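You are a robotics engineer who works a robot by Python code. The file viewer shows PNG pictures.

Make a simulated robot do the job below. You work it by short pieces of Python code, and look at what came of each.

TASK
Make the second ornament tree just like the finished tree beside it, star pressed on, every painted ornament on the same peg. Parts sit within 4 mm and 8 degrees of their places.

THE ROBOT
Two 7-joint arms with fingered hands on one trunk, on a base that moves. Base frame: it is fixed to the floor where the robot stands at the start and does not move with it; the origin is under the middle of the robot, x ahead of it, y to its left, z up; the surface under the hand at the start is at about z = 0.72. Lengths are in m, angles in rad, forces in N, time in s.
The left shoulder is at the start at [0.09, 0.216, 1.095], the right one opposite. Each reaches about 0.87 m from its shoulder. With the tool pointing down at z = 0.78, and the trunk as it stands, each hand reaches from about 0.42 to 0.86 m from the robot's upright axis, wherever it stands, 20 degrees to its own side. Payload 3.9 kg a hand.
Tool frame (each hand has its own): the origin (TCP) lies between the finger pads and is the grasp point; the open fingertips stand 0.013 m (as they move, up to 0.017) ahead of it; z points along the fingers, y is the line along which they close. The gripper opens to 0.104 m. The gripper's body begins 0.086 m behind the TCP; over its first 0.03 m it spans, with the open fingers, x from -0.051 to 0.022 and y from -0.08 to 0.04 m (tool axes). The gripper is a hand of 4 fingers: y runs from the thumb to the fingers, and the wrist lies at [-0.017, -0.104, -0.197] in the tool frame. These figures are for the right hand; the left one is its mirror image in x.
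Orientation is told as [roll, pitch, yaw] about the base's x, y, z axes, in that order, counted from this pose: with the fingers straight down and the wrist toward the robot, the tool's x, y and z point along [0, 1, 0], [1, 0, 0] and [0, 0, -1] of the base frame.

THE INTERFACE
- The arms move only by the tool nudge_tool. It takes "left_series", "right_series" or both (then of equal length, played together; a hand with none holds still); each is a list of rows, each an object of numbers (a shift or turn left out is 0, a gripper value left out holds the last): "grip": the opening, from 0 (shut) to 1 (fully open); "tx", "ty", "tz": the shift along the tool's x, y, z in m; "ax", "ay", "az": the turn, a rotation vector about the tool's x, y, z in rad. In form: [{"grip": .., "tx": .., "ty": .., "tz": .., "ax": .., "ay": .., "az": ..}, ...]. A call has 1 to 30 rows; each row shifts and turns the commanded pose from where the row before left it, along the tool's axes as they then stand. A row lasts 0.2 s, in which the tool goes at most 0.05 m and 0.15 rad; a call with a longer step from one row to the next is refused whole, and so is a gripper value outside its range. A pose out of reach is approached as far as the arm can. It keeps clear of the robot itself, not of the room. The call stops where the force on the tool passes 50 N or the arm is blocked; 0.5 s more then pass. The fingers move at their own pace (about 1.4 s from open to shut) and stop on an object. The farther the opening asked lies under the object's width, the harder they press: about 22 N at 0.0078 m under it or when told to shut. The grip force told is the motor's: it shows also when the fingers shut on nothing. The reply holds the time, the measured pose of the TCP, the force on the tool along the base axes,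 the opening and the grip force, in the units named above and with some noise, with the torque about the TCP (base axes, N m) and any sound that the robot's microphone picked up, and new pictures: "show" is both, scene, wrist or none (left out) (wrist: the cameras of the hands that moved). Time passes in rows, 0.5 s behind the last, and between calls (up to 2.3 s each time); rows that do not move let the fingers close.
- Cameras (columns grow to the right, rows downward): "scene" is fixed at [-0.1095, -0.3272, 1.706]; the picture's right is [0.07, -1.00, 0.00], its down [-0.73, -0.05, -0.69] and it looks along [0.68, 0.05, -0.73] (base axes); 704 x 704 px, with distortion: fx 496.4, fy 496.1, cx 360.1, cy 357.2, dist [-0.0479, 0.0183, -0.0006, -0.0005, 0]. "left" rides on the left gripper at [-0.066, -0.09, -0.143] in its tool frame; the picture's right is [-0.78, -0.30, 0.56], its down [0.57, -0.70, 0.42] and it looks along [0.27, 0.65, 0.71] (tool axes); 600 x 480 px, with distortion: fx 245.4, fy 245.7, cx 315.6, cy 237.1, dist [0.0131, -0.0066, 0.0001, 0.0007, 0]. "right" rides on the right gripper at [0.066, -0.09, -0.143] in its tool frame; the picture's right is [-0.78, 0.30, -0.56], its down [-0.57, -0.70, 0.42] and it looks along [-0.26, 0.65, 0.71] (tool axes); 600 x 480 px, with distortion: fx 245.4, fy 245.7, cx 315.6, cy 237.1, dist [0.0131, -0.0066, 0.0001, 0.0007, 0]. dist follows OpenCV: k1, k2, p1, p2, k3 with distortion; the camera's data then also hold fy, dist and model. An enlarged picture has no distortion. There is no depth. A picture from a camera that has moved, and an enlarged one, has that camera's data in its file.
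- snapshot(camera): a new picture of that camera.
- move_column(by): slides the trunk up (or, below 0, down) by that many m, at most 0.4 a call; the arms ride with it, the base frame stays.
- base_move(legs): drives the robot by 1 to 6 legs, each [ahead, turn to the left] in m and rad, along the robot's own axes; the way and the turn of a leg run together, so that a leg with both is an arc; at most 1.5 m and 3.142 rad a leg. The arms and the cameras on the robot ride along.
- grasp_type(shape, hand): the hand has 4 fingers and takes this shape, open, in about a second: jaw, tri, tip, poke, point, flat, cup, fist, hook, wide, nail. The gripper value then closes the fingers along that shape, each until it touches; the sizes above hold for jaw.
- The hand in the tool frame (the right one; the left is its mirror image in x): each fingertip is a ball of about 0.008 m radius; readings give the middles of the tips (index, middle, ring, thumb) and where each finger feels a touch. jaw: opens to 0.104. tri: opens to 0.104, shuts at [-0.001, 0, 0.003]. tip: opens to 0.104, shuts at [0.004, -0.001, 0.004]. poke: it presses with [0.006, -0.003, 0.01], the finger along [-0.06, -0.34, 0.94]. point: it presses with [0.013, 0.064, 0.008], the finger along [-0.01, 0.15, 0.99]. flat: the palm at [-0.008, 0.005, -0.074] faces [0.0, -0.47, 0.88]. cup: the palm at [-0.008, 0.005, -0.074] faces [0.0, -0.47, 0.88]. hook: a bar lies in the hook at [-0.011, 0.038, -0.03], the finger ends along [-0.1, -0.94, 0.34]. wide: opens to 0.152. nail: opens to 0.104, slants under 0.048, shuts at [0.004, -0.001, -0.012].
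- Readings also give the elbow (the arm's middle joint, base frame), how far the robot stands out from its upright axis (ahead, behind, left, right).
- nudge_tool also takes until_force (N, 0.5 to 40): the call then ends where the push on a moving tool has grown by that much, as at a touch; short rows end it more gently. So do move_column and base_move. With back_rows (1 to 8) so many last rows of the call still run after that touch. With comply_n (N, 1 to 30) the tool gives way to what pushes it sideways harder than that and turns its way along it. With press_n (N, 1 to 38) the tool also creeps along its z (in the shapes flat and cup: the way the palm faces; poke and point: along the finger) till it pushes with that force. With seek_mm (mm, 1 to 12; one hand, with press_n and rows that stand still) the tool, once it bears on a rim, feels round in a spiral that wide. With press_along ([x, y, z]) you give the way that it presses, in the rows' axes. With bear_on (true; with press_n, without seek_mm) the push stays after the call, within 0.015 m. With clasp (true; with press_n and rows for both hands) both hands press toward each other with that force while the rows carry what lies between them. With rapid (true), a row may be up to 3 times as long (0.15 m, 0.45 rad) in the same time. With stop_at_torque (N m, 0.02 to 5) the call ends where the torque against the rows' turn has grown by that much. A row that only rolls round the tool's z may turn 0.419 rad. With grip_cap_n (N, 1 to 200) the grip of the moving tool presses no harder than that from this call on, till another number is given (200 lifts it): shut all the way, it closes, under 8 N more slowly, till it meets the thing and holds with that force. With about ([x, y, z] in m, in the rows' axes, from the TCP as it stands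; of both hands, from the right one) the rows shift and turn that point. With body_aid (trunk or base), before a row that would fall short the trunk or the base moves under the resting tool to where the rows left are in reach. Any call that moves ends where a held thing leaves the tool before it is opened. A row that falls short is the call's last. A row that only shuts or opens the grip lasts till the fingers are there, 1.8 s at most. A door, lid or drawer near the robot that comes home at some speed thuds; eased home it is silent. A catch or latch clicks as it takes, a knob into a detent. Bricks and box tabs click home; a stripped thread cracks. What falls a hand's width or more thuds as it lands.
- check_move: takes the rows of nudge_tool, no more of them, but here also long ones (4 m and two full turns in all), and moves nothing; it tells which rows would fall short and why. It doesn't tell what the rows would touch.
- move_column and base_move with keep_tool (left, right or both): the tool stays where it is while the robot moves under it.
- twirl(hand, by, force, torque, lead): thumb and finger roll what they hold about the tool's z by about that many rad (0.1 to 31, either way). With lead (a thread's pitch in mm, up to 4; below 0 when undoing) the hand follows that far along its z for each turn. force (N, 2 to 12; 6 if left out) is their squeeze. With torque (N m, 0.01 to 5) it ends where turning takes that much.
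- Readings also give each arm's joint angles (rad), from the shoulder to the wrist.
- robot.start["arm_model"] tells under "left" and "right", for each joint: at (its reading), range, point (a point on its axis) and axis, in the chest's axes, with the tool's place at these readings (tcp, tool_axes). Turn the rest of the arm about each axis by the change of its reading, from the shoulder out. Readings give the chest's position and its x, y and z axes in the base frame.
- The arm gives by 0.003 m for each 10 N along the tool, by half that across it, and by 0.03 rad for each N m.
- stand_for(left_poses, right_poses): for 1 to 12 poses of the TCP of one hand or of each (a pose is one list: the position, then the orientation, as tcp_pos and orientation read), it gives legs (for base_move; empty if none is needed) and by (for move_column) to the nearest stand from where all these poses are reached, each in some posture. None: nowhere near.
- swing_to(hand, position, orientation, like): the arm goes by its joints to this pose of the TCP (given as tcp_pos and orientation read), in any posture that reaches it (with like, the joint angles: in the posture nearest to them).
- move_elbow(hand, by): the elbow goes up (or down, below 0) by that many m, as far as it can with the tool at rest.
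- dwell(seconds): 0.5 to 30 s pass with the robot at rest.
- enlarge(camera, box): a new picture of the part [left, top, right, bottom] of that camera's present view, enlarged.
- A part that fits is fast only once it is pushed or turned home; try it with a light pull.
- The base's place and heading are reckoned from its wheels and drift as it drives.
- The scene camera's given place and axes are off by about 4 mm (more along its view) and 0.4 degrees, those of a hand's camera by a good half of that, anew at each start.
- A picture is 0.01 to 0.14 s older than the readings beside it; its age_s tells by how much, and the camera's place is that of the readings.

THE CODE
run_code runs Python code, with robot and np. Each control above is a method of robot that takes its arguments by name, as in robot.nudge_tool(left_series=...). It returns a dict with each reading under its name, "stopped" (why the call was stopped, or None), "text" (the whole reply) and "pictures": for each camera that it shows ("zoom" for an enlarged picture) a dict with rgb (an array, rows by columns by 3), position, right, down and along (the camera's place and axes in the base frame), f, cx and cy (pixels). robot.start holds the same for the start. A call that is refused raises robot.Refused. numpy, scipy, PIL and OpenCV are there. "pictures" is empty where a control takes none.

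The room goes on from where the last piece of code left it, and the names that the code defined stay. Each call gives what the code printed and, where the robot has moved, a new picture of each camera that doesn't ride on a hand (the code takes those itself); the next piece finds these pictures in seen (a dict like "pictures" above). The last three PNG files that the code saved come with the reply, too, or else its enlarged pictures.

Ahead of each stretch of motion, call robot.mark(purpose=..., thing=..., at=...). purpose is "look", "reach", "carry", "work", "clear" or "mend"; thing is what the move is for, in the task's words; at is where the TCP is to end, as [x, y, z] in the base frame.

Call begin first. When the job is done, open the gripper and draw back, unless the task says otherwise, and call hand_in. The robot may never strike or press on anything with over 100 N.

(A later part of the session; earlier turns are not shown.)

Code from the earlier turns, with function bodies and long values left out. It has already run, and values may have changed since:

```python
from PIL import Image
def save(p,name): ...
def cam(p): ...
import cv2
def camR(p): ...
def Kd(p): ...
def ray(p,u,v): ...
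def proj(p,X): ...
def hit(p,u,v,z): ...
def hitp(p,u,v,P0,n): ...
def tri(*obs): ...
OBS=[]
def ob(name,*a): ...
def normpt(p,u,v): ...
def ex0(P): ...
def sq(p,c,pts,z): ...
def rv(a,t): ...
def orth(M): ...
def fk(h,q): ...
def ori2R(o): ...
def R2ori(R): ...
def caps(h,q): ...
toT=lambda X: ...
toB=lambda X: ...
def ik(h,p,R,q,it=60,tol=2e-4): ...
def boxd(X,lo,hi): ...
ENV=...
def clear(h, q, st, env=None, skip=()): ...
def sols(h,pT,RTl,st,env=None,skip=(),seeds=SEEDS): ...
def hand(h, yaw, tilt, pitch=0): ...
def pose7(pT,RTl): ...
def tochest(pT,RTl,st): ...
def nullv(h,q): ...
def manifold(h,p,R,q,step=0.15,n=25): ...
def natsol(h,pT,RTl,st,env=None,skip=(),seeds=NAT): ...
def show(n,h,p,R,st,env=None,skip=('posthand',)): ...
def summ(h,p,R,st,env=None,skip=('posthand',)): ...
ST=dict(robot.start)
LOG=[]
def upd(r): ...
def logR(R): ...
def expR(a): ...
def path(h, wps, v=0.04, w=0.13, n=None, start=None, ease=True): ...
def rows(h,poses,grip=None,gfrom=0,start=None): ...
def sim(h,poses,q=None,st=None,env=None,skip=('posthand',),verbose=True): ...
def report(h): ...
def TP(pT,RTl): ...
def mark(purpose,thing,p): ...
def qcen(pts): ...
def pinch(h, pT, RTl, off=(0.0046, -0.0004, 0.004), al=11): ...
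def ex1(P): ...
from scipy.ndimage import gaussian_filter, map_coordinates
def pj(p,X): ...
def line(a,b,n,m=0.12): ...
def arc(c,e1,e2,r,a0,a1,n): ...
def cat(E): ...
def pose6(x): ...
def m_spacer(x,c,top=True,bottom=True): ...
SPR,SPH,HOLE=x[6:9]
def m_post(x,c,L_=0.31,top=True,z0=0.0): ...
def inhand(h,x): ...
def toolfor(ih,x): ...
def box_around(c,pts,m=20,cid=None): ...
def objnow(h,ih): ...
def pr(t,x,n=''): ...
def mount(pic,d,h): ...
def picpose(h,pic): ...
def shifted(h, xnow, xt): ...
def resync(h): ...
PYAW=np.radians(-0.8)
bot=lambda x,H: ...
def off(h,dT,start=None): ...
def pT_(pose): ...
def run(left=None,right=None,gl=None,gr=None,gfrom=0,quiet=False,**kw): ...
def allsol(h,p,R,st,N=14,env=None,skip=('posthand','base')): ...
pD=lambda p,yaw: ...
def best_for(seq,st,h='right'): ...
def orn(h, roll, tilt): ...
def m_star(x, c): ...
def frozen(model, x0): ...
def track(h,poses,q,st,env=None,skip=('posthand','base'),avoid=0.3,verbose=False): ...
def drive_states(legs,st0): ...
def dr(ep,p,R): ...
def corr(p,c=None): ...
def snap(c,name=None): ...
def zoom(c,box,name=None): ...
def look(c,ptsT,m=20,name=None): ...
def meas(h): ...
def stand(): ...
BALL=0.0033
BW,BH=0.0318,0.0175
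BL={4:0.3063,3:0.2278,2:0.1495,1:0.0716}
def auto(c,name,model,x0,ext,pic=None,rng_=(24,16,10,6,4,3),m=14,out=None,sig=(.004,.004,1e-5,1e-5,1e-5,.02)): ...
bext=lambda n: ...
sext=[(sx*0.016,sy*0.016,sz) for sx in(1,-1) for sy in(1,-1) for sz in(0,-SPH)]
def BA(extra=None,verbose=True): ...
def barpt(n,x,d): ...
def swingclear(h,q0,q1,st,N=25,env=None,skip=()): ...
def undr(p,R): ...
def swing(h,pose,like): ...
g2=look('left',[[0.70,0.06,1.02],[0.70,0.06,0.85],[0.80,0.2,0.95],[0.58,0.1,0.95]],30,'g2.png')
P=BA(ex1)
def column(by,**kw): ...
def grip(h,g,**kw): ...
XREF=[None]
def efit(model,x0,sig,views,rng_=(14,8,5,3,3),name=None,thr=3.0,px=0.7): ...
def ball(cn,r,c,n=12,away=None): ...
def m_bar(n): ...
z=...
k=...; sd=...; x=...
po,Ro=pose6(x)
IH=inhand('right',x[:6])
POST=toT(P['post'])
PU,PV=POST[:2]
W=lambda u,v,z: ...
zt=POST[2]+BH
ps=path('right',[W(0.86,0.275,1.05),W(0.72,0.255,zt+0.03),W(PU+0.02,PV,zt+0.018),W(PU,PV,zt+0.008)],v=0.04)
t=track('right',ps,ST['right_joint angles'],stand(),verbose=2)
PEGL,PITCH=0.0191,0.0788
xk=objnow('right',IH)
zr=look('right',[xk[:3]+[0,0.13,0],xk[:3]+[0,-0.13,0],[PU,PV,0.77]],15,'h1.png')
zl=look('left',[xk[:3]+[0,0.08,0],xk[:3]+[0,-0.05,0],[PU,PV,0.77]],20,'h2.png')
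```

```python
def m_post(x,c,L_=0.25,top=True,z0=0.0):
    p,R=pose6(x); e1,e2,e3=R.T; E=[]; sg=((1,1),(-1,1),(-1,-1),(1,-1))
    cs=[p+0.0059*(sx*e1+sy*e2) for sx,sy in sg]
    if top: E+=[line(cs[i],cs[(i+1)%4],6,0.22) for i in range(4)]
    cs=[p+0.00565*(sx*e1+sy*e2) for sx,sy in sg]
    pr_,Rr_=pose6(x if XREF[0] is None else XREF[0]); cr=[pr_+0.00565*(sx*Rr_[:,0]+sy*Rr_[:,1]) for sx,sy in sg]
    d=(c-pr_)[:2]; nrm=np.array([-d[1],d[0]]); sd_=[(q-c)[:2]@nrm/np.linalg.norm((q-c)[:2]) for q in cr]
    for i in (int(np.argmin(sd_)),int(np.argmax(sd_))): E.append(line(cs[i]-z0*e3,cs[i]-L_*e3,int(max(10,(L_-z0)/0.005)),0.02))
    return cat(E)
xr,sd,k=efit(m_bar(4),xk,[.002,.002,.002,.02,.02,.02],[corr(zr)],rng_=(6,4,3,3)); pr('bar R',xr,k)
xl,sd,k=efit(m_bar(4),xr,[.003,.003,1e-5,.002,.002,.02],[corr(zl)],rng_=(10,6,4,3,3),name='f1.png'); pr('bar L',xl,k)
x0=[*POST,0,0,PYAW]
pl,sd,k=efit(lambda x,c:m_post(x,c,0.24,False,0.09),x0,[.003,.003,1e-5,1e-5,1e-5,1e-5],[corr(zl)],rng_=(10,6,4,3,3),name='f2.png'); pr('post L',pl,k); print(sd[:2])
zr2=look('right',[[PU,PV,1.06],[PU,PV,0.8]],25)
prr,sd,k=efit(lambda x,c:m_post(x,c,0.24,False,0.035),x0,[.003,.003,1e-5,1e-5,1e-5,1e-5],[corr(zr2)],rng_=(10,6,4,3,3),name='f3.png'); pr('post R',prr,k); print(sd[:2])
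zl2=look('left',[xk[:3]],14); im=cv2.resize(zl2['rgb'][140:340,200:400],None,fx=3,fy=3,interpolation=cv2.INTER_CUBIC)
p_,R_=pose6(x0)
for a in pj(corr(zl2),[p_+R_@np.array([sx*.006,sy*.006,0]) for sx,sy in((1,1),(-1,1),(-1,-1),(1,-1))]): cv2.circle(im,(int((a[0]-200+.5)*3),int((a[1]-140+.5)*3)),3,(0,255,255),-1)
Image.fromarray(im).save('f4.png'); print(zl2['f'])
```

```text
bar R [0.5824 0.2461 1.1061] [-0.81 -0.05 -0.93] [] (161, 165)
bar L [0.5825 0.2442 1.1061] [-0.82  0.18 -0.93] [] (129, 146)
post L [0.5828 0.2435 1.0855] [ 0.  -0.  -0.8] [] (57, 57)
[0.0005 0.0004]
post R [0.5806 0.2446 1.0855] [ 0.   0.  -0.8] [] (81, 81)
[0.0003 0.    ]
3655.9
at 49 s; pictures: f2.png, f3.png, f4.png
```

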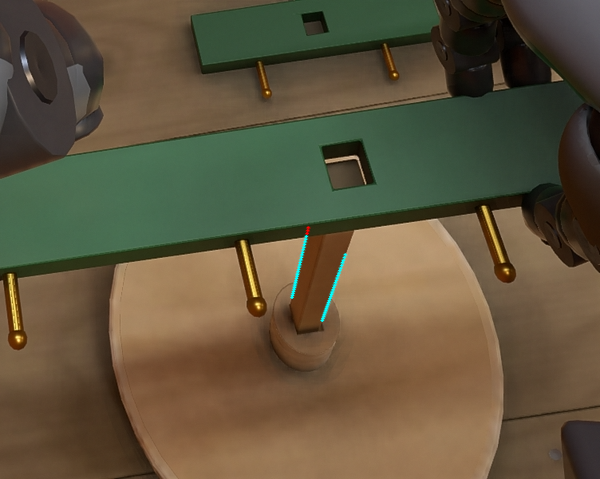

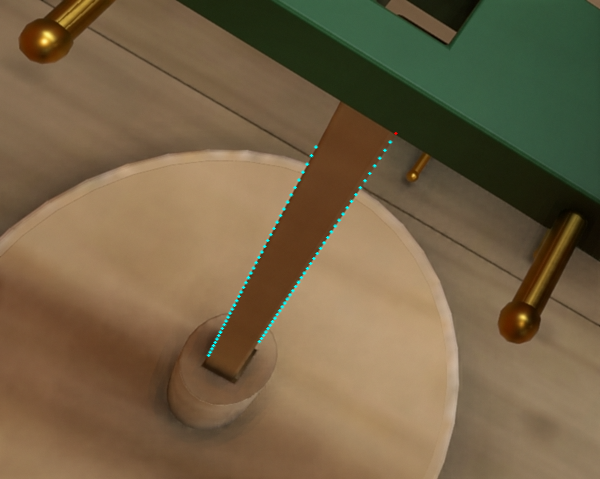

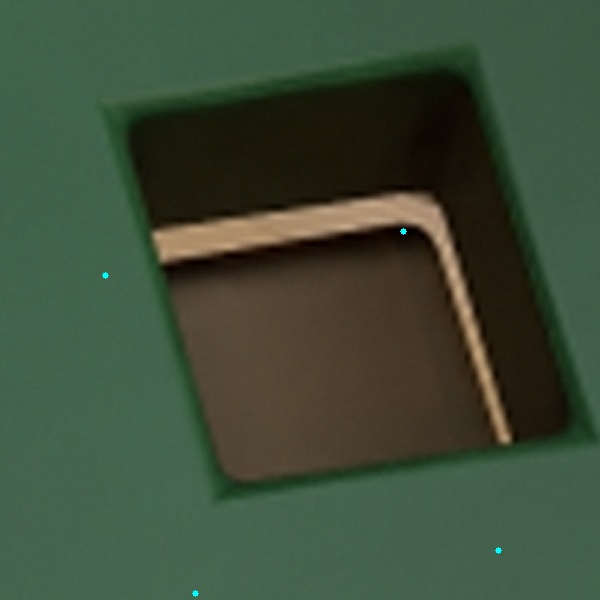

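```python
xn=np.array([0.5825,0.2443+0.0012,1.1061,np.radians(-0.8),0,np.radians(-0.93)])
tg=lambda dz:shifted('right',xn,[0.5825,0.2443,1.1061+dz,0,0,PYAW])
ps=[tg(0),tg(-0.001),tg(-0.004),tg(-0.008),tg(-0.012),tg(-0.016)]
IH=inhand('right',xn)
mark('carry','long bar',ps[-1][0]); r=run(right=ps,until_force=3)
xk=objnow('right',IH); pr('kin',xk)
zl=look('left',[xk[:3]+[0,0.05,0],xk[:3]+[0,-0.05,0]],15,'h2.png')
zr=look('right',[xk[:3]+[0,0.13,0],xk[:3]+[0,-0.13,0],[PU,PV,0.9]],15); xr,sd,k=efit(m_bar(4),xk,[.002,.002,.002,.03,.03,.02],[corr(zr)],rng_=(10,6,4,3,3),name='f1.png'); pr('bar R',xr,k)
```

```text
right T [0.5832 0.1851 1.09  ] err mm [-1.   0.6 -1.6] rot deg [ 0.15 -0.16 -0.12] F [ 0.2  0.1 -0.4] w 0.0229 gf 21.8 q [ 0.81  0.78 -1.02  2.48  0.48 -1.96  1.78] chest z 1.2881
kin [0.5825 0.2435 1.0923] [ 0.24  0.08 -0.89] [] 
bar R [0.5825 0.2441 1.0921] [ 0.01 -0.13 -1.01] [] (158, 166)
at 50 s; pictures: scene, h2.png, f1.png
```

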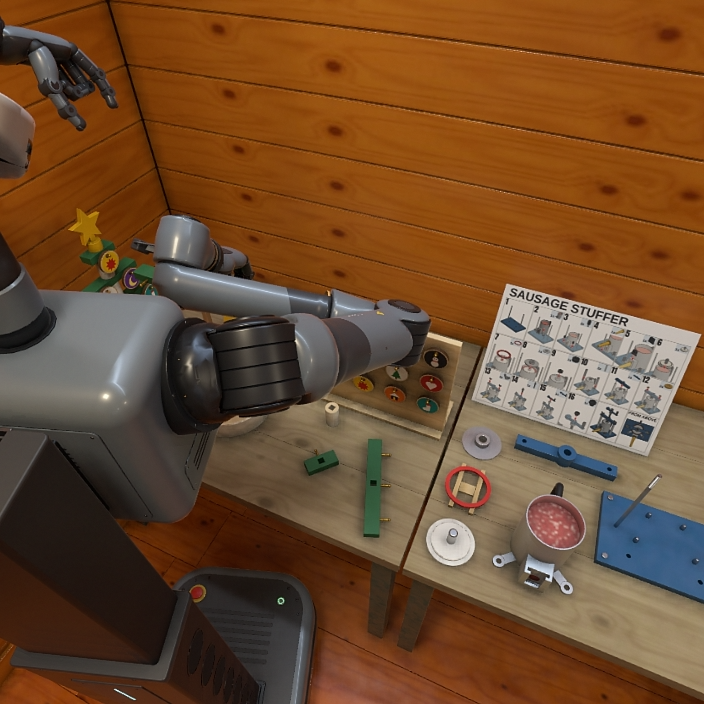

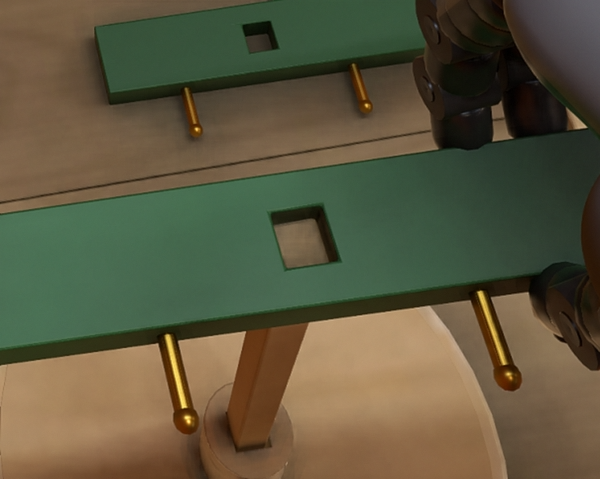

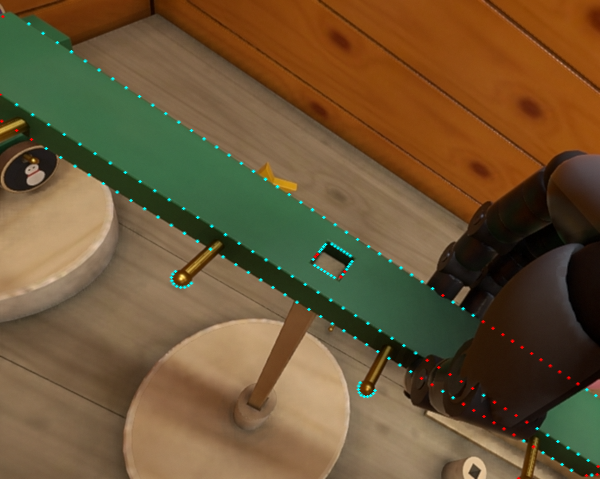

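```python
IH=inhand('right',xr); LEV=[0.8275]
dz=(LEV[0]+BH+0.007)-xr[2]
ps=path('right',[off('right',[0,0,dz])],v=0.018); t=track('right',ps,ST['right_joint angles'],stand(),verbose=4); print(t[0],t[1],t[3]); c=robot.check_move(right_series=rows('right',ps))['text'].split('\n')[0]; print(c)
if t[3] and t[0][0]>0.02 and c.startswith('every'):
    mark('carry','long bar',ps[-1][0]); r=run(right=ps); print(clear('right',np.array(ST['right_joint angles']),stand()))
    xk=objnow('right',IH); pr('kin',xk)
    zr=look('right',[xk[:3]+[0,0.13,0],xk[:3]+[0,-0.13,0]],15); xr,sd,k=efit(m_bar(4),xk,[.002,.002,.002,.03,.03,.02],[corr(zr)],rng_=(10,6,4,3,3),name='f1.png'); pr('bar R',xr,k)
```

```text
0 [0.584 0.185 1.083]  [ 0.84  0.82 -1.07  2.48  0.5  -1.91  1.83] 0.107 ('wrist', 'self')
    4 [0.584 0.185 1.012]  [ 0.8   0.86 -1.26  2.41  0.33 -1.75  1.9 ] 0.096 ('cam', 'post')
    8 [0.584 0.185 0.942]  [ 0.67  0.82 -1.35  2.27  0.15 -1.62  1.89] 0.063 ('cam', 'post')
    12 [0.584 0.185 0.871]  [ 0.61  0.77 -1.44  2.1   0.03 -1.48  1.95] 0.062 ('cam', 'post')
(0.061, 'cam', 'post', 13) 0.03 True
every row is in reach
right T [0.583  0.1845 0.85  ] err mm [-1.1 -0.1 -1.5] rot deg [ 0.15 -0.22 -0.1 ] F [0.9 2.5 0.4] w 0.0227 gf 21.7 q [ 0.58  0.75 -1.44  2.04 -0.01 -1.44  1.95] chest z 1.2878
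(np.float64(0.038529270264905456), 'palm', 'post')
kin [0.5823 0.2434 0.8521] [ 0.   -0.19 -0.99] [] 
bar R [0.5822 0.2435 0.8523] [ 0.84 -0.47 -0.81] [] (140, 151)
at 54 s; pictures: scene, f1.png
```

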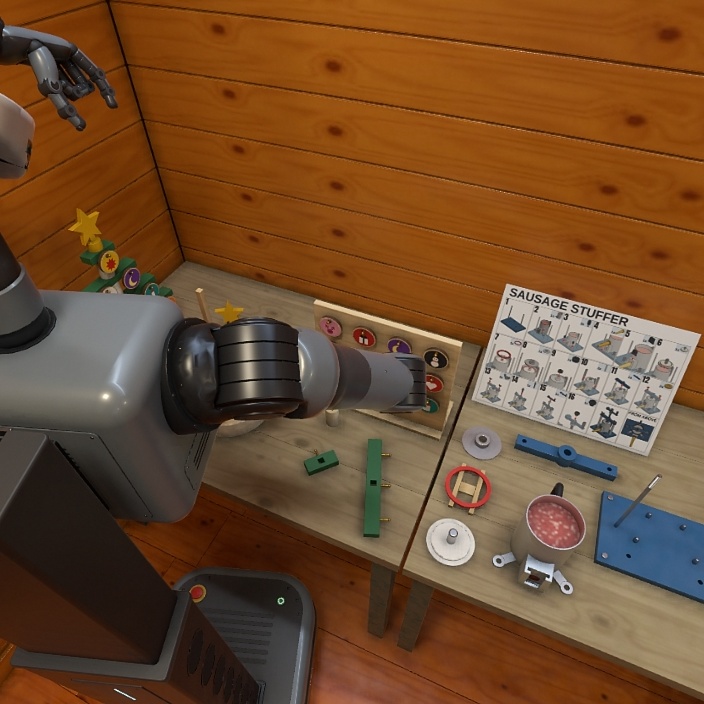

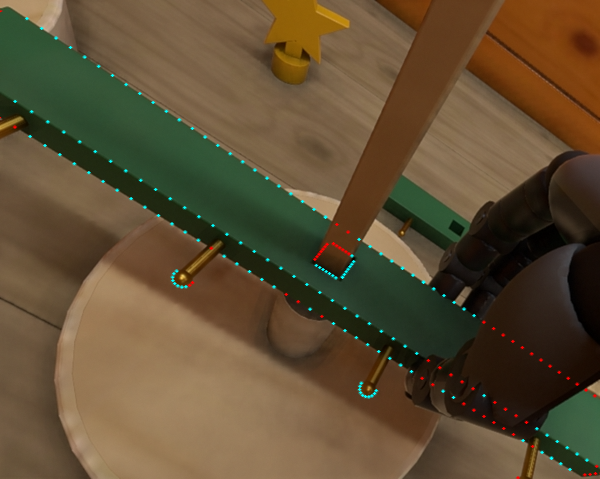

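```python
ps=[off('right',[0.0002,0.0007,-0.0025*i]) for i in range(1,5)]
mark('carry','long bar',ps[-1][0]); r=run(right=ps,until_force=2.5)
xk=objnow('right',IH); pr('kin',xk)
zr=look('right',[xk[:3]+[0,0.13,0],xk[:3]+[0,-0.13,0]],15); xr,sd,k=efit(m_bar(4),xk,[.002,.002,.002,.03,.03,.02],[corr(zr)],rng_=(10,6,4,3,3),name='f1.png'); pr('bar R',xr,k)
ENV['bar4']=([PU-0.039,PV-0.154,0.827],[PU+0.016,PV+0.154,0.846])
gD=toT(P['spD']); gD[2]=0.757; print(gD); st=stand()
for yaw,ti in ((-112,40),(-105,40),(-112,35),(-118,42)):
  for zc in (1.07,1.12):
    s2_=st[:3]+(zc,); pose=pinch('right',gD,hand('right',yaw,ti)); pc,Rc=tochest(*pT_(pose),s2_); q,ok=ik('right',pc,Rc,[0.7,-0.1,0.0,0.95,-0.8,-1.75,2.8])
    print(yaw,ti,zc,ok)
    if ok:
        for qq in manifold('right',pc,Rc,q,0.3,3): c=clear('right',qq,s2_); print('   ',np.round(qq,2),round(c[0],3),c[1:],'ez %.3f'%(fk('right',qq)[2][3][2]+zc))
```

```text
right T [0.5842 0.1858 0.8421] err mm [-0.1  0.5  0.6] rot deg [ 0.16 -0.3  -0.16] F [ 0.  -0.6  0.3] w 0.0227 gf 21.8 q [ 0.57  0.73 -1.45  2.   -0.02 -1.43  1.95] chest z 1.2878
kin [0.5835 0.2447 0.8442] [ 0.01 -0.27 -1.06] [] 
bar R [0.5831 0.2447 0.8452] [ 1.07 -0.66 -0.9 ] [] (146, 156)
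[0.8593 0.0116 0.757 ]
-112 40 1.07 True
    [ 0.76 -0.28  0.4   0.97 -1.2  -1.71  2.7 ] -0.041 ('fore0', 'bar4') ez 0.878
    [ 0.72 -0.19  0.2   0.98 -1.02 -1.79  2.73] -0.048 ('fore0', 'bar4') ez 0.870
    [ 0.69 -0.09  0.02  1.   -0.83 -1.87  2.78] -0.04 ('fore', 'bar4') ez 0.864
    [ 0.68  0.01 -0.15  1.03 -0.63 -1.94  2.84] -0.029 ('fore', 'bar4') ez 0.863
-112 40 1.12 True
    [ 0.8  -0.34  0.62  0.84 -1.37 -1.56  2.79] -0.001 ('fore0', 'bar4') ez 0.934
    [ 0.74 -0.27  0.41  0.85 -1.19 -1.63  2.81] -0.009 ('fore0', 'bar4') ez 0.924
    [ 0.71 -0.18  0.21  0.86 -1.   -1.71  2.84] -0.015 ('fore0', 'bar4') ez 0.916
    [ 0.68 -0.09  0.02  0.88 -0.81 -1.77  2.88] -0.014 ('fore0', 'bar4') ez 0.911
    [ 0.67 -0.   -0.16  0.91 -0.61 -1.84  2.93] -0.011 ('fore', 'bar4') ez 0.909
-105 40 1.07 True
    [ 0.68 -0.31  0.35  1.09 -1.2  -1.64  2.57] -0.041 ('fore0', 'bar4') ez 0.863
    [ 0.63 -0.2   0.16  1.11 -1.02 -1.73  2.6 ] -0.046 ('fore', 'bar4') ez 0.854
    [ 0.61 -0.09 -0.02  1.13 -0.84 -1.81  2.66] -0.036 ('fore', 'bar4') ez 0.848
    [ 0.61  0.03 -0.18  1.15 -0.64 -1.89  2.73] -0.021 ('fore', 'bar4') ez 0.848
    [ 0.61  0.15 -0.34  1.19 -0.45 -1.95  2.81] -0.011 ('fore', 'bar4') ez 0.851
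-105 40 1.12 True
    [ 0.65 -0.29  0.36  0.98 -1.19 -1.56  2.67] -0.017 ('fore0', 'bar4') ez 0.908
    [ 0.61 -0.19  0.16  0.99 -1.01 -1.64  2.71] -0.023 ('fore0', 'bar4') ez 0.900
    [ 0.59 -0.09 -0.02  1.01 -0.82 -1.72  2.76] -0.021 ('fore', 'bar4') ez 0.894
    [ 0.58  0.02 -0.2   1.04 -0.63 -1.79  2.82] -0.018 ('fore', 'bar4') ez 0.893
    [ 0.59  0.13 -0.36  1.08 -0.43 -1.85  2.9 ] -0.009 ('fore', 'bar4') ez 0.896
-112 35 1.07 True
    [ 0.88 -0.35  0.64  0.93 -1.34 -1.68  2.61] -0.02 ('fore0', 'bar4') ez 0.900
    [ 0.81 -0.27  0.44  0.94 -1.16 -1.75  2.64] -0.03 ('fore0', 'bar4') ez 0.888
    [ 0.77 -0.18  0.24  0.95 -0.98 -1.83  2.67] -0.037 ('fore0', 'bar4') ez 0.879
    [ 0.74 -0.09  0.06  0.97 -0.78 -1.9   2.72] -0.033 ('fore0', 'bar4') ez 0.873
    [ 0.72  0.01 -0.12  1.   -0.58 -1.97  2.78] -0.02 ('fore', 'bar4') ez 0.871
-112 35 1.12 True
    [ 0.85 -0.32  0.66  0.81 -1.33 -1.6   2.72] 0.01 ('fore0', 'bar4') ez 0.943
    [ 0.79 -0.25  0.45  0.82 -1.14 -1.67  2.74] 0.001 ('fore0', 'bar4') ez 0.933
    [ 0.75 -0.17  0.25  0.83 -0.95 -1.74  2.77] -0.005 ('fore0', 'bar4') ez 0.925
    [ 0.72 -0.09  0.06  0.86 -0.76 -1.81  2.82] -0.005 ('fore0', 'bar4') ez 0.920
    [ 0.71  0.   -0.13  0.89 -0.56 -1.86  2.87] -0.001 ('fore', 'bar4') ez 0.917
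    [ 0.71  0.1  -0.3   0.92 -0.36 -1.91  2.94] 0.008 ('fore', 'bar4') ez 0.918
-118 42 1.07 True
    [ 0.88 -0.34  0.64  0.86 -1.39 -1.68  2.82] -0.025 ('fore0', 'bar4') ez 0.900
    [ 0.82 -0.27  0.43  0.86 -1.21 -1.75  2.84] -0.034 ('fore0', 'bar4') ez 0.890
    [ 0.78 -0.18  0.24  0.87 -1.02 -1.83  2.86] -0.041 ('fore0', 'bar4') ez 0.882
    [ 0.76 -0.1   0.05  0.9  -0.83 -1.9   2.91] -0.04 ('fore0', 'bar4') ez 0.877
    [ 0.74 -0.   -0.13  0.92 -0.63 -1.96  2.96] -0.027 ('fore', 'bar4') ez 0.875
-118 42 1.12 True
    [ 0.94 -0.36  0.91  0.72 -1.59 -1.54  2.93] 0.014 ('fore', 'bar4') ez 0.958
    [ 0.88 -0.31  0.7   0.71 -1.41 -1.6   2.94] 0.008 ('fore0', 'bar4') ez 0.948
    [ 0.83 -0.25  0.49  0.72 -1.23 -1.66  2.95] 0.0 ('fore0', 'bar4') ez 0.939
    [ 0.79 -0.19  0.28  0.73 -1.03 -1.73  2.97] -0.006 ('fore0', 'bar4') ez 0.932
at 55 s; pictures: scene, f1.png
```

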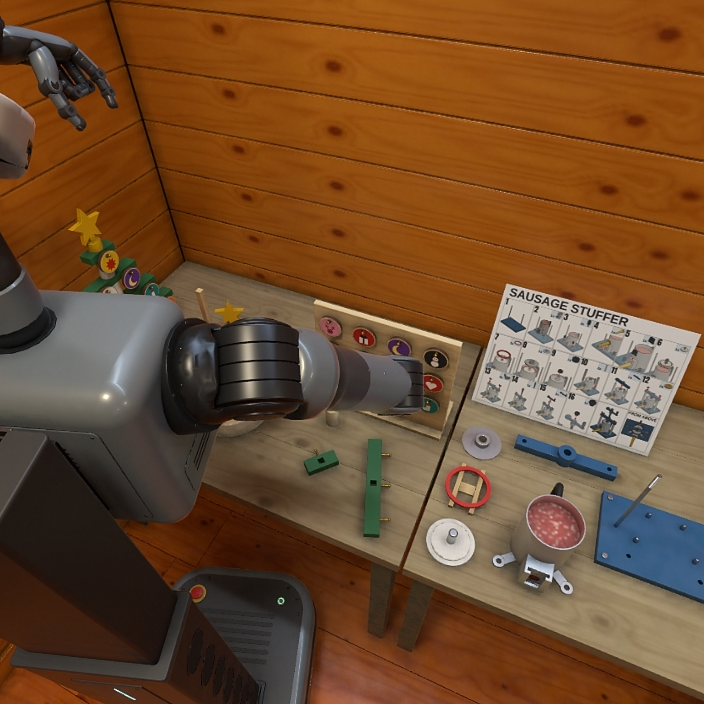

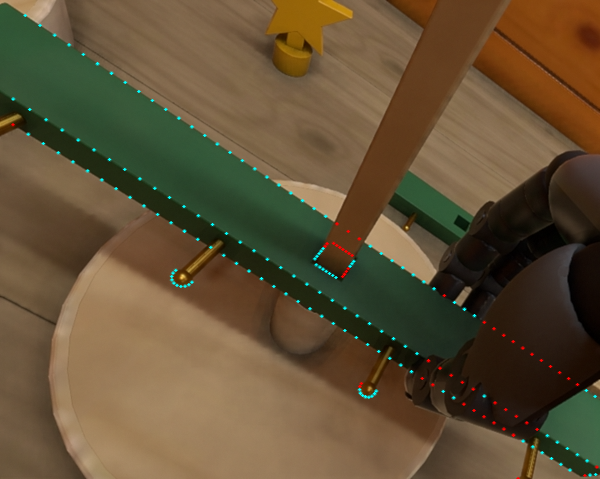

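```python
res=[]
for yaw in (-85,-95,-105,-115):
 for ti in (26,32,38):
  for zc in (1.15,1.19,1.23):
    s2_=st[:3]+(zc,); pose=pinch('right',gD+[0,0,0.003],hand('right',yaw,ti)); pc,Rc=tochest(*pT_(pose),s2_)
    for fam,seed in (('-',[0.7,-0.1,0.0,0.85,-0.8,-1.6,2.8]),('+',[0.7,-0.1,0.0,0.85,2.3,1.6,-0.3])):
        q,ok=ik('right',pc,Rc,seed)
        if ok:
            ms=manifold('right',pc,Rc,q,0.3,4); cl=[clear('right',qq,s2_) for qq in ms]; i=int(np.argmax([c[0] for c in cl]))
            res.append((round(cl[i][0],3),cl[i][1:],yaw,ti,zc,fam,np.round(ms[i],2),[(round(float(qq[1]),2),int(c[0]*1000)) for qq,c in zip(ms,cl)]))
for a in sorted(res,key=lambda a:-a[0])[:14]: print(*a)
```

```text
0.05 ('fore', 'board') -115 26 1.15 - [ 1.04 -0.25  1.01  0.55 -1.45 -1.6   2.75] [(-0.25, 50), (-0.21, 45), (-0.17, 39), (-0.12, 32), (-0.06, 25), (0.0, 17), (0.07, 8)]
0.049 ('fore0', 'bar4') -105 26 1.15 - [ 0.94 -0.34  0.93  0.77 -1.45 -1.5   2.53] [(-0.34, 49), (-0.29, 39), (-0.23, 30), (-0.16, 24), (-0.08, 23), (0.01, 17), (0.1, 8), (0.2, -3), (0.29, -13)]
0.048 ('fore', 'board') -105 26 1.19 - [ 0.93 -0.29  0.94  0.62 -1.45 -1.45  2.63] [(-0.29, 48), (-0.25, 43), (-0.2, 38), (-0.14, 32), (-0.07, 25), (0.0, 17), (0.08, 9), (0.17, 0), (0.26, -9)]
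0.046 ('palm', 'board') -115 32 1.15 - [ 0.98 -0.3   0.96  0.62 -1.5  -1.55  2.81] [(-0.3, 46), (-0.26, 44), (-0.21, 36), (-0.15, 31), (-0.09, 28), (-0.01, 27)]
0.046 ('palm', 'board') -115 32 1.19 - [ 1.02 -0.23  1.12  0.42 -1.62 -1.47  2.94] [(-0.23, 46), (-0.21, 46), (-0.18, 46), (-0.14, 42), (-0.1, 37)]
0.043 ('flange', 'board') -105 32 1.19 - [ 0.86 -0.34  0.89  0.69 -1.5  -1.39  2.7 ] [(-0.34, 43), (-0.29, 43), (-0.23, 39), (-0.16, 35), (-0.09, 33), (-0.0, 26), (0.08, 18), (0.18, 10)]
0.043 ('flange', 'board') -105 32 1.23 - [ 0.87 -0.25  0.9   0.48 -1.5  -1.34  2.84] [(-0.25, 43), (-0.21, 43), (-0.17, 42), (-0.13, 38), (-0.07, 32), (-0.01, 27), (0.06, 21)]
0.039 ('flange', 'board') -95 26 1.19 - [ 0.75 -0.31  0.66  0.81 -1.27 -1.41  2.43] [(-0.31, 39), (-0.24, 38), (-0.16, 32), (-0.07, 26), (0.02, 19), (0.12, 9), (0.22, 0), (0.32, -10)]
0.039 ('flange', 'board') -95 26 1.23 - [ 0.82 -0.3   0.88  0.64 -1.45 -1.29  2.54] [(-0.3, 39), (-0.25, 38), (-0.2, 34), (-0.13, 29), (-0.06, 24), (0.02, 18), (0.1, 10), (0.19, 1), (0.28, -7)]
0.039 ('fore', 'board') -105 26 1.23 - [ 0.94 -0.19  0.95  0.38 -1.45 -1.39  2.78] [(-0.19, 38), (-0.16, 35), (-0.13, 32), (-0.1, 28), (-0.05, 23), (-0.0, 18), (0.06, 12), (0.13, 5)]
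0.039 ('fore', 'board') -115 26 1.19 - [ 1.05 -0.15  1.02  0.31 -1.43 -1.54  2.89] [(-0.0, 18), (-0.04, 23), (-0.08, 28), (-0.11, 32), (-0.13, 35), (-0.15, 38)]
0.034 ('flange', 'board') -105 38 1.23 - [ 0.83 -0.3   0.94  0.54 -1.64 -1.27  2.93] [(-0.3, 34), (-0.26, 34), (-0.22, 34), (-0.17, 34), (-0.11, 34)]
0.033 ('fore', 'bar4') -115 38 1.15 - [ 0.93 -0.34  0.91  0.67 -1.55 -1.5   2.88] [(-0.34, 32), (-0.29, 27), (-0.24, 23), (-0.17, 18), (-0.1, 15)]
0.028 ('fore', 'bar4') -105 38 1.19 - [ 0.73 -0.31  0.63  0.74 -1.37 -1.4   2.79] [(-0.31, 28), (-0.25, 23), (-0.17, 19), (-0.09, 17), (-0.01, 18)]
at 55 s; pictures: none, as the robot has not moved
```

```python
def fingclear(h,p,R,w=0.06,env=None,skip=()):
    s=1 if h=='right' else -1; a=w/2+0.008; T=lambda x,y,z:toT(p+R@np.array([s*x,y,z])); best=(9,'','')
    for A,B,r,n in ((T(0.011,0.03,-0.075),T(0.011,a+0.008,-0.035),0.013,'idx0'),(T(0.011,a+0.008,-0.035),T(0.011,a,0.003),0.01,'idx'),(T(-0.035,0.03,-0.075),T(-0.035,a+0.005,-0.002),0.012,'ring'),(T(0,-0.055,-0.095),T(0,-max(a+0.012,0.05),-0.05),0.016,'th0'),(T(0,-max(a+0.012,0.05),-0.05),T(0,-a,0.003),0.011,'th')):
        X=A+(B-A)*np.linspace(0,1,6)[:,None]
        for k,(lo,hi) in (env or ENV).items():
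            if k in skip: continue
            d=boxd(X,lo,hi).min()-r
            if d<best[0]: best=(round(float(d),3),n,k)
    return best
def fkw(h,q,st):
    p,R,_,_=fk(h,q); Rs=rv([0,0,1],st[2]); return TP(Rs@p+[st[0],st[1],st[3]],Rs@R)
YD,TD=-106,32; gD[2]=0.759; poseD=pinch('right',gD,hand('right',YD,TD))
zc=1.195; s2_=st[:3]+(zc,); pc,Rc=tochest(*pT_(poseD),s2_); qD,ok=ik('right',pc,Rc,[0.8,-0.22,0.55,0.7,-1.17,-1.5,2.73]); print(qD,ok,clear('right',qD,s2_),fingclear('right',*poseD,w=0.104,skip=('table',)))
q0=np.array(ST['right_joint angles'])
for up in (0.10,0.14,0.18):
    s3_=st[:3]+(st[3]+up,); ts=np.linspace(0,1,30)
    print(up,swingclear('right',q0,qD,s3_,skip=()),min((fingclear('right',*fkw('right',q0+(qD-q0)*t,s3_)) for t in ts),key=lambda c:c[0]),[toT(fkw('right',q0+(qD-q0)*t,s3_)[0]).round(2).tolist() for t in np.linspace(0,1,7)])
```

```text
[ 0.7806 -0.2339  0.537   0.6503 -1.1822 -1.4902  2.7587] True (np.float64(0.043518251089923944), 'palm', 'board') (0.049, 'ring', 'board')
0.1 (np.float64(0.017607095795822536), 'palm', 'post') (0.012, 'th0', 'post') [[0.59, 0.19, 0.94], [0.74, 0.23, 1.06], [0.86, 0.2, 1.17], [0.94, 0.12, 1.21], [0.96, 0.04, 1.17], [0.93, -0.01, 1.07], [0.85, 0.01, 0.95]]
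0.14 (np.float64(0.028433497740070764), 'palm', 'post') (0.012, 'th0', 'post') [[0.59, 0.19, 0.98], [0.74, 0.23, 1.1], [0.86, 0.2, 1.21], [0.94, 0.12, 1.25], [0.96, 0.04, 1.21], [0.93, -0.01, 1.11], [0.85, 0.01, 0.99]]
0.18 (np.float64(0.04099029369849807), 'palm', 'post') (0.018, 'th', 'post') [[0.59, 0.19, 1.02], [0.74, 0.23, 1.14], [0.86, 0.2, 1.25], [0.94, 0.12, 1.29], [0.96, 0.04, 1.25], [0.93, -0.01, 1.15], [0.85, 0.01, 1.03]]
at 55 s; pictures: none, as the robot has not moved
```

```python
mark('clear','long bar',meas('right')[0]+[0,0,0.10])
r=grip('right',0.5,grip_cap_n=200)
r=column(0.10); report('right')
st=stand(); DZ=st[3]-zc; hov=(poseD[0]+[0,0,DZ],poseD[1])
ps=path('right',[TP([0.61,0.165,1.01],hand('right',-8,8)),TP([0.73,0.145,1.06],hand('right',-45,20)),pinch('right',[0.84,0.06,1.04],hand('right',-90,30)),hov],v=0.04,w=0.13)
t=track('right',ps,ST['right_joint angles'],st,skip=(),verbose=3); fc=min((fingclear('right',*a) for a in ps),key=lambda c:c[0]); print(t[0],t[1],t[3],fc); c=robot.check_move(right_series=rows('right',ps))['text'].split('\n')[0]; print(c)
zl=look('left',[[PU,PV+0.16,0.845],[PU,PV-0.16,0.845]],15); xl,sd,k=efit(m_bar(4),xr,[.003,.003,1e-5,.01,.01,.02],[corr(zl)],rng_=(10,6,4,3,3),name='f1.png'); pr('bar L',xl,k)
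```

```text
right T [0.5836 0.1854 0.8403] err mm [-0.7  0.2 -1.2] rot deg [ 0.18 -0.06 -0.07] F [-0.5 -0.5 -0.2] w 0.0507 gf 0.0 q [ 0.57  0.73 -1.45  2.   -0.03 -1.42  1.95] chest z 1.2878
 tips [[0.0097, 0.0336, 0.0045], [-0.0111, 0.0343, 0.0041], [-0.0315, 0.0328, 0.001], [0.0, -0.0353, 0.0035]] touch [[0.0095, 0.0141, 0.0039], [-0.0113, 0.0128, 0.0044], [-0.0313, 0.013, 0.0002], [-0.0003, -0.0176, 0.0028]] None
right T [0.5841 0.1855 0.9402] err mm [-0.2  0.2 -1.3] rot deg [ 0.15 -0.26 -0.13] F [-0.   0.7 -0.1] w 0.0519 gf 0.0 q [ 0.58  0.73 -1.46  2.   -0.02 -1.42  1.96] chest z 1.3886
    0 [0.589 0.18  0.96 ]  [ 0.58  0.76 -1.43  2.06  0.   -1.47  1.96] 0.045 ('palm', 'post')
    3 [0.642 0.158 1.033]  [ 0.59  0.79 -1.22  2.15  0.13 -1.69  2.1 ] 0.075 ('palm', 'post')
    6 [0.716 0.148 1.059]  [ 0.64  0.72 -1.09  1.99  0.19 -1.78  2.31] 0.092 ('palm', 'board')
    9 [0.767 0.128 1.059]  [ 0.7   0.65 -1.05  1.79  0.24 -1.87  2.57] 0.077 ('wrist', 'post')
    12 [0.809 0.093 1.052]  [ 0.71  0.55 -0.94  1.56  0.24 -1.94  2.78] 0.076 ('palm', 'board')
    15 [0.841 0.049 1.028]  [ 0.64  0.27 -0.59  1.2  -0.09 -1.93  2.82] 0.065 ('palm', 'board')
    18 [0.854 0.014 0.954]  [ 0.68  0.05 -0.26  0.75 -0.41 -1.7   2.9 ] 0.043 ('palm', 'board')
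(0.043, 'palm', 'board', 17) 0.04 True (0.033, 'ring', 'board')
every row is in reach
bar L [0.5854 0.2459 0.8452] [ 0.23  0.32 -1.28] [] (163, 186)
at 58 s; pictures: scene, f1.png
```

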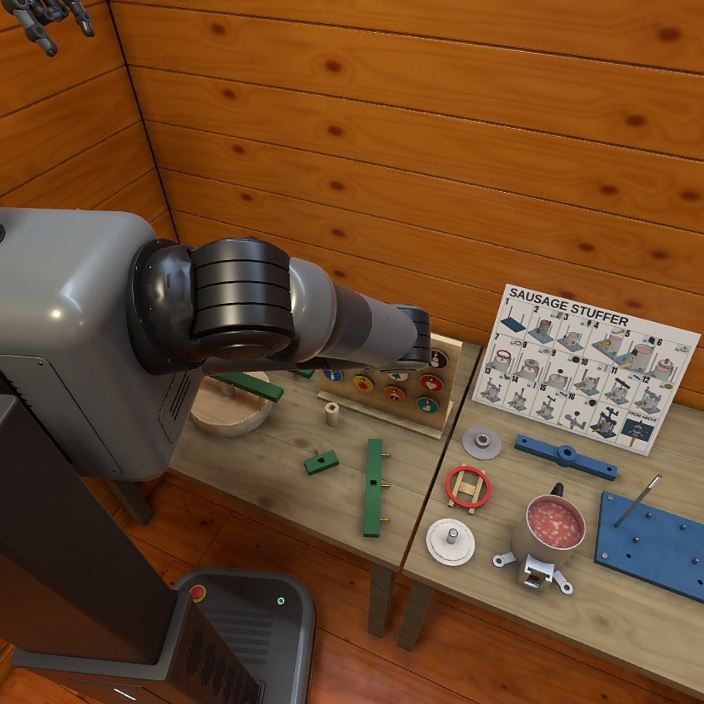

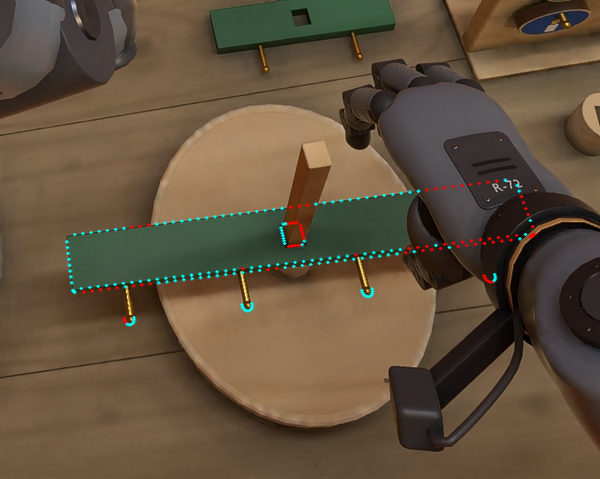

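```python
mark('reach','second spacer',poseD[0]); r=run(right=ps+[ps[-1]])
r=upd(robot.grasp_type(shape='tip',hand='right')); print(ST['right_fingertips'])
q=np.array(ST['right_joint angles']); st=stand()
for dz in (0,0.1,0.15,DZ): print(dz,clear('right',q,st[:3]+(st[3]-dz,)))
p,R,_,_=fk('right',q)
for qq in manifold('right',p,R,q,0.2,6): print(np.round(qq,2),'ez %.3f'%(fk('right',qq)[2][3][2]+st[3]),clear('right',qq,st[:3]+(st[3]-DZ,)))
x,z=auto('right','spD',m_spacer,[*toT(P['spD']),0,0,np.radians(-7.6)],sext,m=30,rng_=(16,10,6,4,3),out='f1.png')
```

```text
right T [0.8533 0.0134 0.9516] err mm [-0.3 -0.4 -1.9] rot deg [-0.4  -0.25 -0.12] F [ 0.5  0.2 -0.1] w 0.0519 gf 0.0 q [ 0.7   0.18 -0.56  0.8  -0.09 -1.74  3.02] chest z 1.3898
[[0.0123, 0.0584, 0.0029], [-0.0114, -0.0045, -0.0417], [-0.0302, -0.0073, -0.0524], [-0.0004, -0.0587, 0.0011]]
0 (np.float64(0.04389807765377699), 'palm', 'board')
0.1 (np.float64(0.009303796779542142), 'fore', 'board')
0.15 (np.float64(0.008447304347205704), 'fore', 'discs')
0.19360860475034514 (np.float64(0.008447304347205704), 'fore', 'discs')
[ 0.7   0.18 -0.56  0.81 -0.09 -1.74  3.01] ez 1.188 (np.float64(0.008447304347205704), 'fore', 'discs')
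[ 0.69  0.13 -0.44  0.78 -0.22 -1.72  2.97] ez 1.184 (np.float64(0.014499106857586305), 'fore', 'board')
[ 0.69  0.07 -0.31  0.75 -0.36 -1.7   2.93] ez 1.183 (np.float64(0.019669565602056828), 'fore', 'board')
[ 0.69  0.01 -0.18  0.72 -0.49 -1.67  2.89] ez 1.183 (np.float64(0.024737955212515712), 'fore', 'board')
[ 0.7  -0.04 -0.05  0.7  -0.62 -1.64  2.86] ez 1.184 (np.float64(0.029640778738342886), 'fore', 'board')
[ 0.71 -0.09  0.08  0.68 -0.75 -1.61  2.83] ez 1.187 (np.float64(0.03433077427306353), 'fore', 'board')
[ 0.73 -0.14  0.21  0.66 -0.89 -1.57  2.81] ez 1.190 (np.float64(0.03877548821974732), 'fore', 'board')
right spD shift mm [-1.9 -1.3  0. ] yaw -7.1 (25, 31)
at 64 s; pictures: scene, f1.png
```

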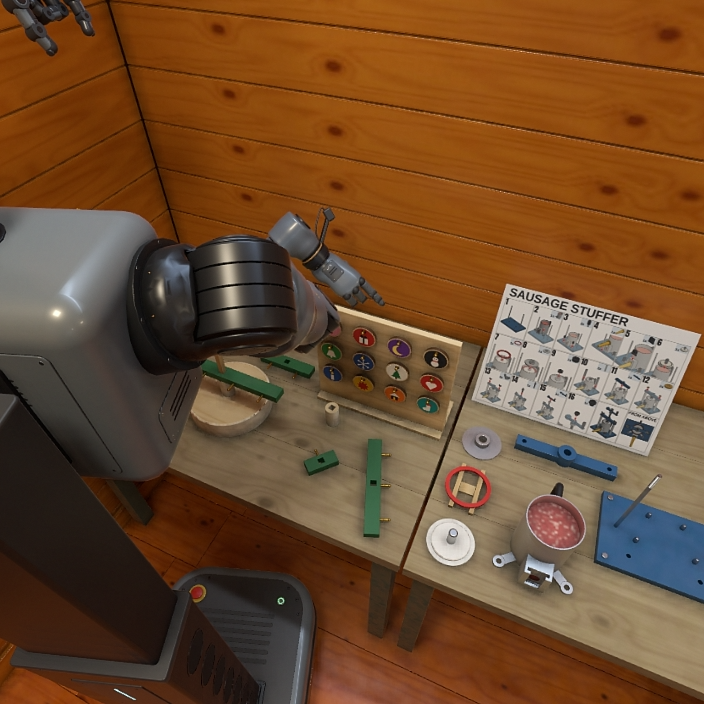

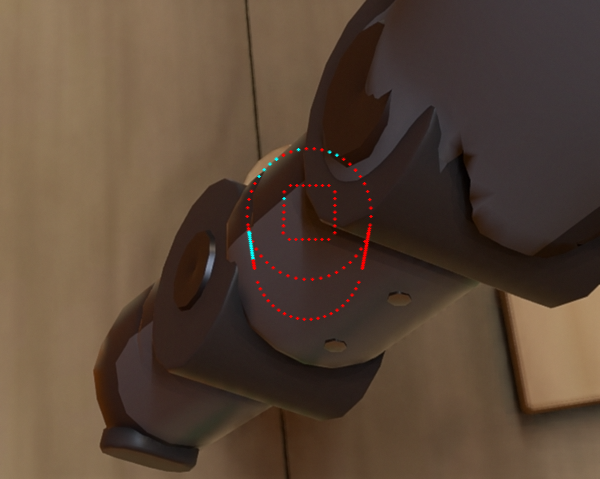

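```python
if OBS[-1][2] is z: OBS.pop()
q0=np.array(ST['right_joint angles']); pc,Rc=tochest(*pT_(hov),st); q1,ok=ik('right',pc,Rc,[0.76,-0.19,0.38,0.65,-1.05,-1.53,2.78]); print(q1,ok,clear('right',q1,st[:3]+(st[3]-DZ,)),clear('right',q1,st[:3]+(st[3]-DZ*0.6,)))
c=swingclear('right',q0,q1,st); print(c,[toT(fkw('right',q0+(q1-q0)*t,st)[0]).round(3).tolist() for t in np.linspace(0,1,5)])
if ok and c[0]>0.025:
    mark('reach','second spacer',poseD[0]); r=swing('right',hov,q1)
    q=np.array(ST['right_joint angles']); st=stand()
    for dz in (0,0.1,0.15,DZ): print(dz,clear('right',q,st[:3]+(st[3]-dz,)))
```

```text
[ 0.7524 -0.1901  0.3864  0.6524 -1.0442 -1.5289  2.7784] True (np.float64(0.042432002963447187), 'fore', 'bar4') (np.float64(0.04350707488300002), 'palm', 'board')
(np.float64(0.04350707488300002), 'palm', 'board') [[0.854, 0.014, 0.953], [0.872, 0.019, 0.973], [0.877, 0.017, 0.98], [0.871, 0.013, 0.973], [0.854, 0.014, 0.954]]
right T [0.8539 0.0124 0.9545] err mm [ 0.3 -1.3  0.9] rot deg [-0.33 -0.01 -0.17] F [-0.   0.4 -0.4] w 0.0974 gf 0.0 q [ 0.68  0.11 -0.4   0.79 -0.26 -1.74  2.95] chest z 1.3871
[]
0 (np.float64(0.043512290936646734), 'palm', 'board')
0.1 (np.float64(0.01486930134344145), 'fore', 'board')
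0.15 (np.float64(0.01486930134344145), 'fore', 'board')
0.19360860475034514 (np.float64(0.01486930134344145), 'fore', 'board')
at 65 s; pictures: scene
```

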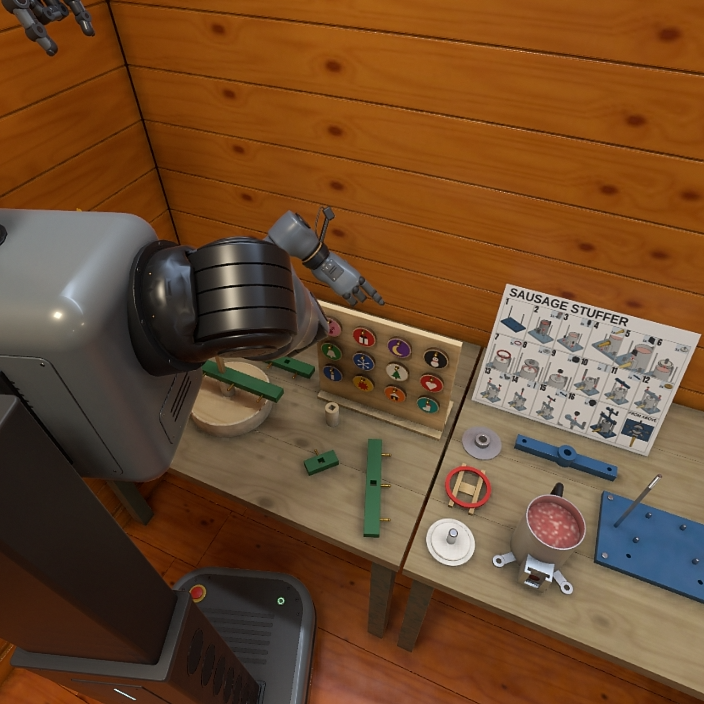

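```python
qg=np.array(LOG[[i for i,d in enumerate(LOG) if abs(d['right_joint angles'][1]-0.22)<0.01][0]]['right_joint angles']); stg=st[:3]+(1.0723,)
a,b,rr,_=caps('right',qg)[3]; Rs=rv([0,0,1],stg[2]); cq=corr(g2); im=g2['rgb'].copy()
for t in np.linspace(0,1,5):
    c=toB(Rs@(a+(b-a)*t)+[stg[0],stg[1],stg[3]]); uv=pj(cq,[c])[0]; cv2.circle(im,(int(uv[0]),int(uv[1])),int(rr*cq['f']/((c-cq['position'])@cq['along'])),(0,255,255),1)
for z_ in np.linspace(0.75,1.023,10): uv=pj(cq,[toB([0.702,0.061,z_])])[0]; cv2.circle(im,(int(uv[0]),int(uv[1])),2,(255,0,0),-1)
Image.fromarray(im).save('ov.png')
```

```text
at 65 s; pictures: ov.png
```

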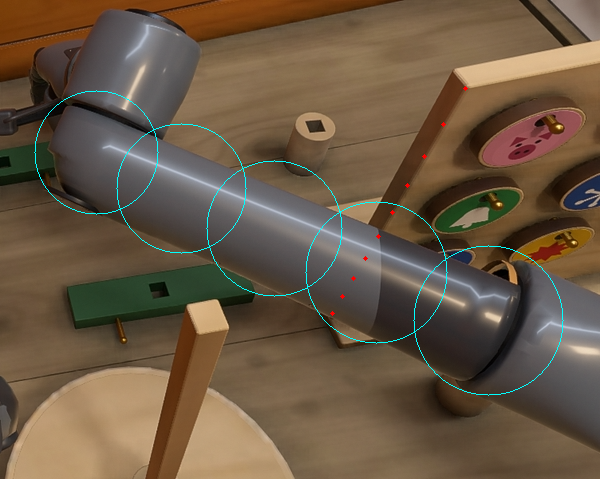

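```python
_caps=caps
def caps(h,q): return [(a,b,{'fore':0.034,'fore0':0.046}.get(n,r),n) for a,b,r,n in _caps(h,q)]
mark('reach','second spacer',poseD[0]); zz=meas('right')[0][2]-poseD[0][2]
r=column(-(zz-0.035)); report('right'); print(clear('right',np.array(ST['right_joint angles']),stand()))
x,z=auto('right',None,m_spacer,[*toT(P['spD']),0,0,np.radians(-7.6)],sext,m=30,rng_=(20,14,10,6,4,3),out='f1.png')
p,R=meas('right'); print('pinch mid',toT(p+R@np.array([0.0046,-0.0004,0.004])),x[:3])
```

```text
right T [0.8532 0.0146 0.7939] err mm [-0.5  0.8 -0.1] rot deg [-0.26 -0.04 -0.09] F [ 1.  -0.4 -0.3] w 0.0974 gf 0.1 q [ 0.68  0.1  -0.36  0.78 -0.3  -1.73  2.94] chest z 1.2287
(np.float64(0.025330869790745184), 'fore', 'board')
right None shift mm [ 1.1 -1.1  0. ] yaw -7.8 (101, 112)
pinch mid [0.8588 0.0124 0.793 ] [0.8604 0.0105 0.7774]
at 68 s; pictures: scene, f1.png
```

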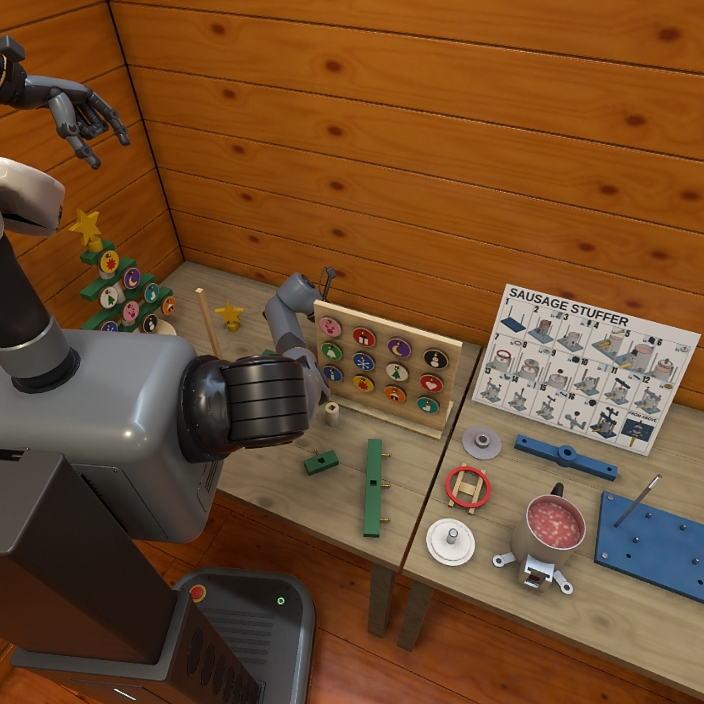

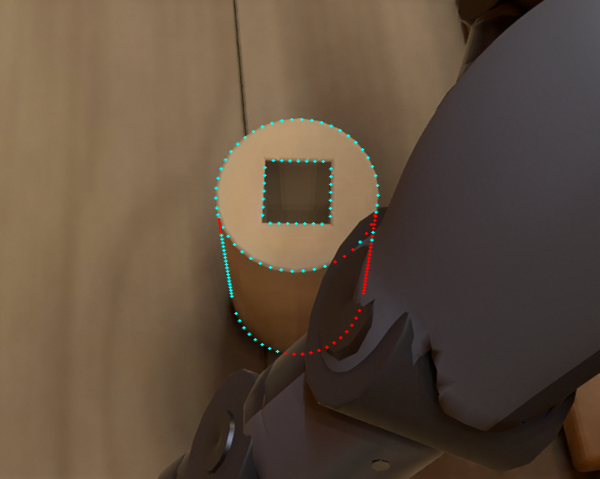

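```python
OBS.append(('spD','R',z,*pj(corr(z),[pose6(x)[0]])[0]))
PM={'right':np.array([0.004,-0.0015,0.0035]),'left':np.array([-0.004,-0.0015,0.0035])}
def pmid(h): p,R=meas(h); return toT(p+R@PM[h])
d=np.array([x[0],x[1],0.758])-pmid('right'); print(d)
ps=path('right',[off('right',d*[1,1,0.4]),off('right',d)],v=0.012)
mark('reach','second spacer',ps[-1][0]); r=run(right=ps+[ps[-1]],gr=0.5); print(clear('right',np.array(ST['right_joint angles']),stand()))
xa,z=auto('right',None,m_spacer,x,sext,m=30,rng_=(14,10,6,4,3),out='f1.png'); print(pmid('right'),xa[:3])
if np.linalg.norm((pmid('right')-xa[:3])[:2])<0.0025:
    r=grip('right',0,grip_cap_n=12)
    x1,sd,k=efit(m_spacer,xa,[.003]*3+[.05,.05,.1],[corr(z)],rng_=(6,4,3,3)); pr('before',x1,k)
    z=look('right',[xa[:3],xa[:3]-[0,0,SPH]],45); x2,sd,k=efit(m_spacer,x1,[.003]*3+[.05,.05,.1],[corr(z)],rng_=(22,14,8,5,3,3),name='f2.png'); pr('after',x2,k)
```

```text
[ 0.0018 -0.0033 -0.0352]
right T [0.8549 0.0096 0.7594] err mm [-0.5 -0.9  0.6] rot deg [-0.2  -0.14 -0.15] F [-0.6 -0.2  0.2] w 0.0496 gf 0.1 q [ 0.73  0.07 -0.38  0.59 -0.27 -1.6   3.  ] chest z 1.2286
(np.float64(0.024703686452090194), 'fore', 'board')
right None shift mm [-0.6 -2.1  0. ] yaw -8.0 (113, 123)
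[0.8603 0.0088 0.7587] [0.8598 0.0083 0.7774]
right T [0.8549 0.0093 0.7595] err mm [-0.5 -1.2  0.7] rot deg [-0.21 -0.14 -0.17] F [ 0.3 -0.8  0.3] w 0.0266 gf 12.0 q [ 0.73  0.07 -0.38  0.59 -0.27 -1.6   3.  ] chest z 1.2286
 tips [[0.009, 0.0191, 0.0043], [-0.0103, -0.003, -0.0524], [-0.0299, -0.0071, -0.0598], [-0.0009, -0.0222, 0.0034]] touch [[0.009, 0.0149, 0.0042], None, None, [0.0001, -0.0159, 0.0025]] None
before [0.8598 0.009  0.7787] [-0.3  -0.15 -8.  ] [] (113, 121)
after [0.8589 0.008  0.7773] [-3.02 -0.52 -4.22] [] (110, 120)
at 72 s; pictures: scene, f1.png, f2.png
```

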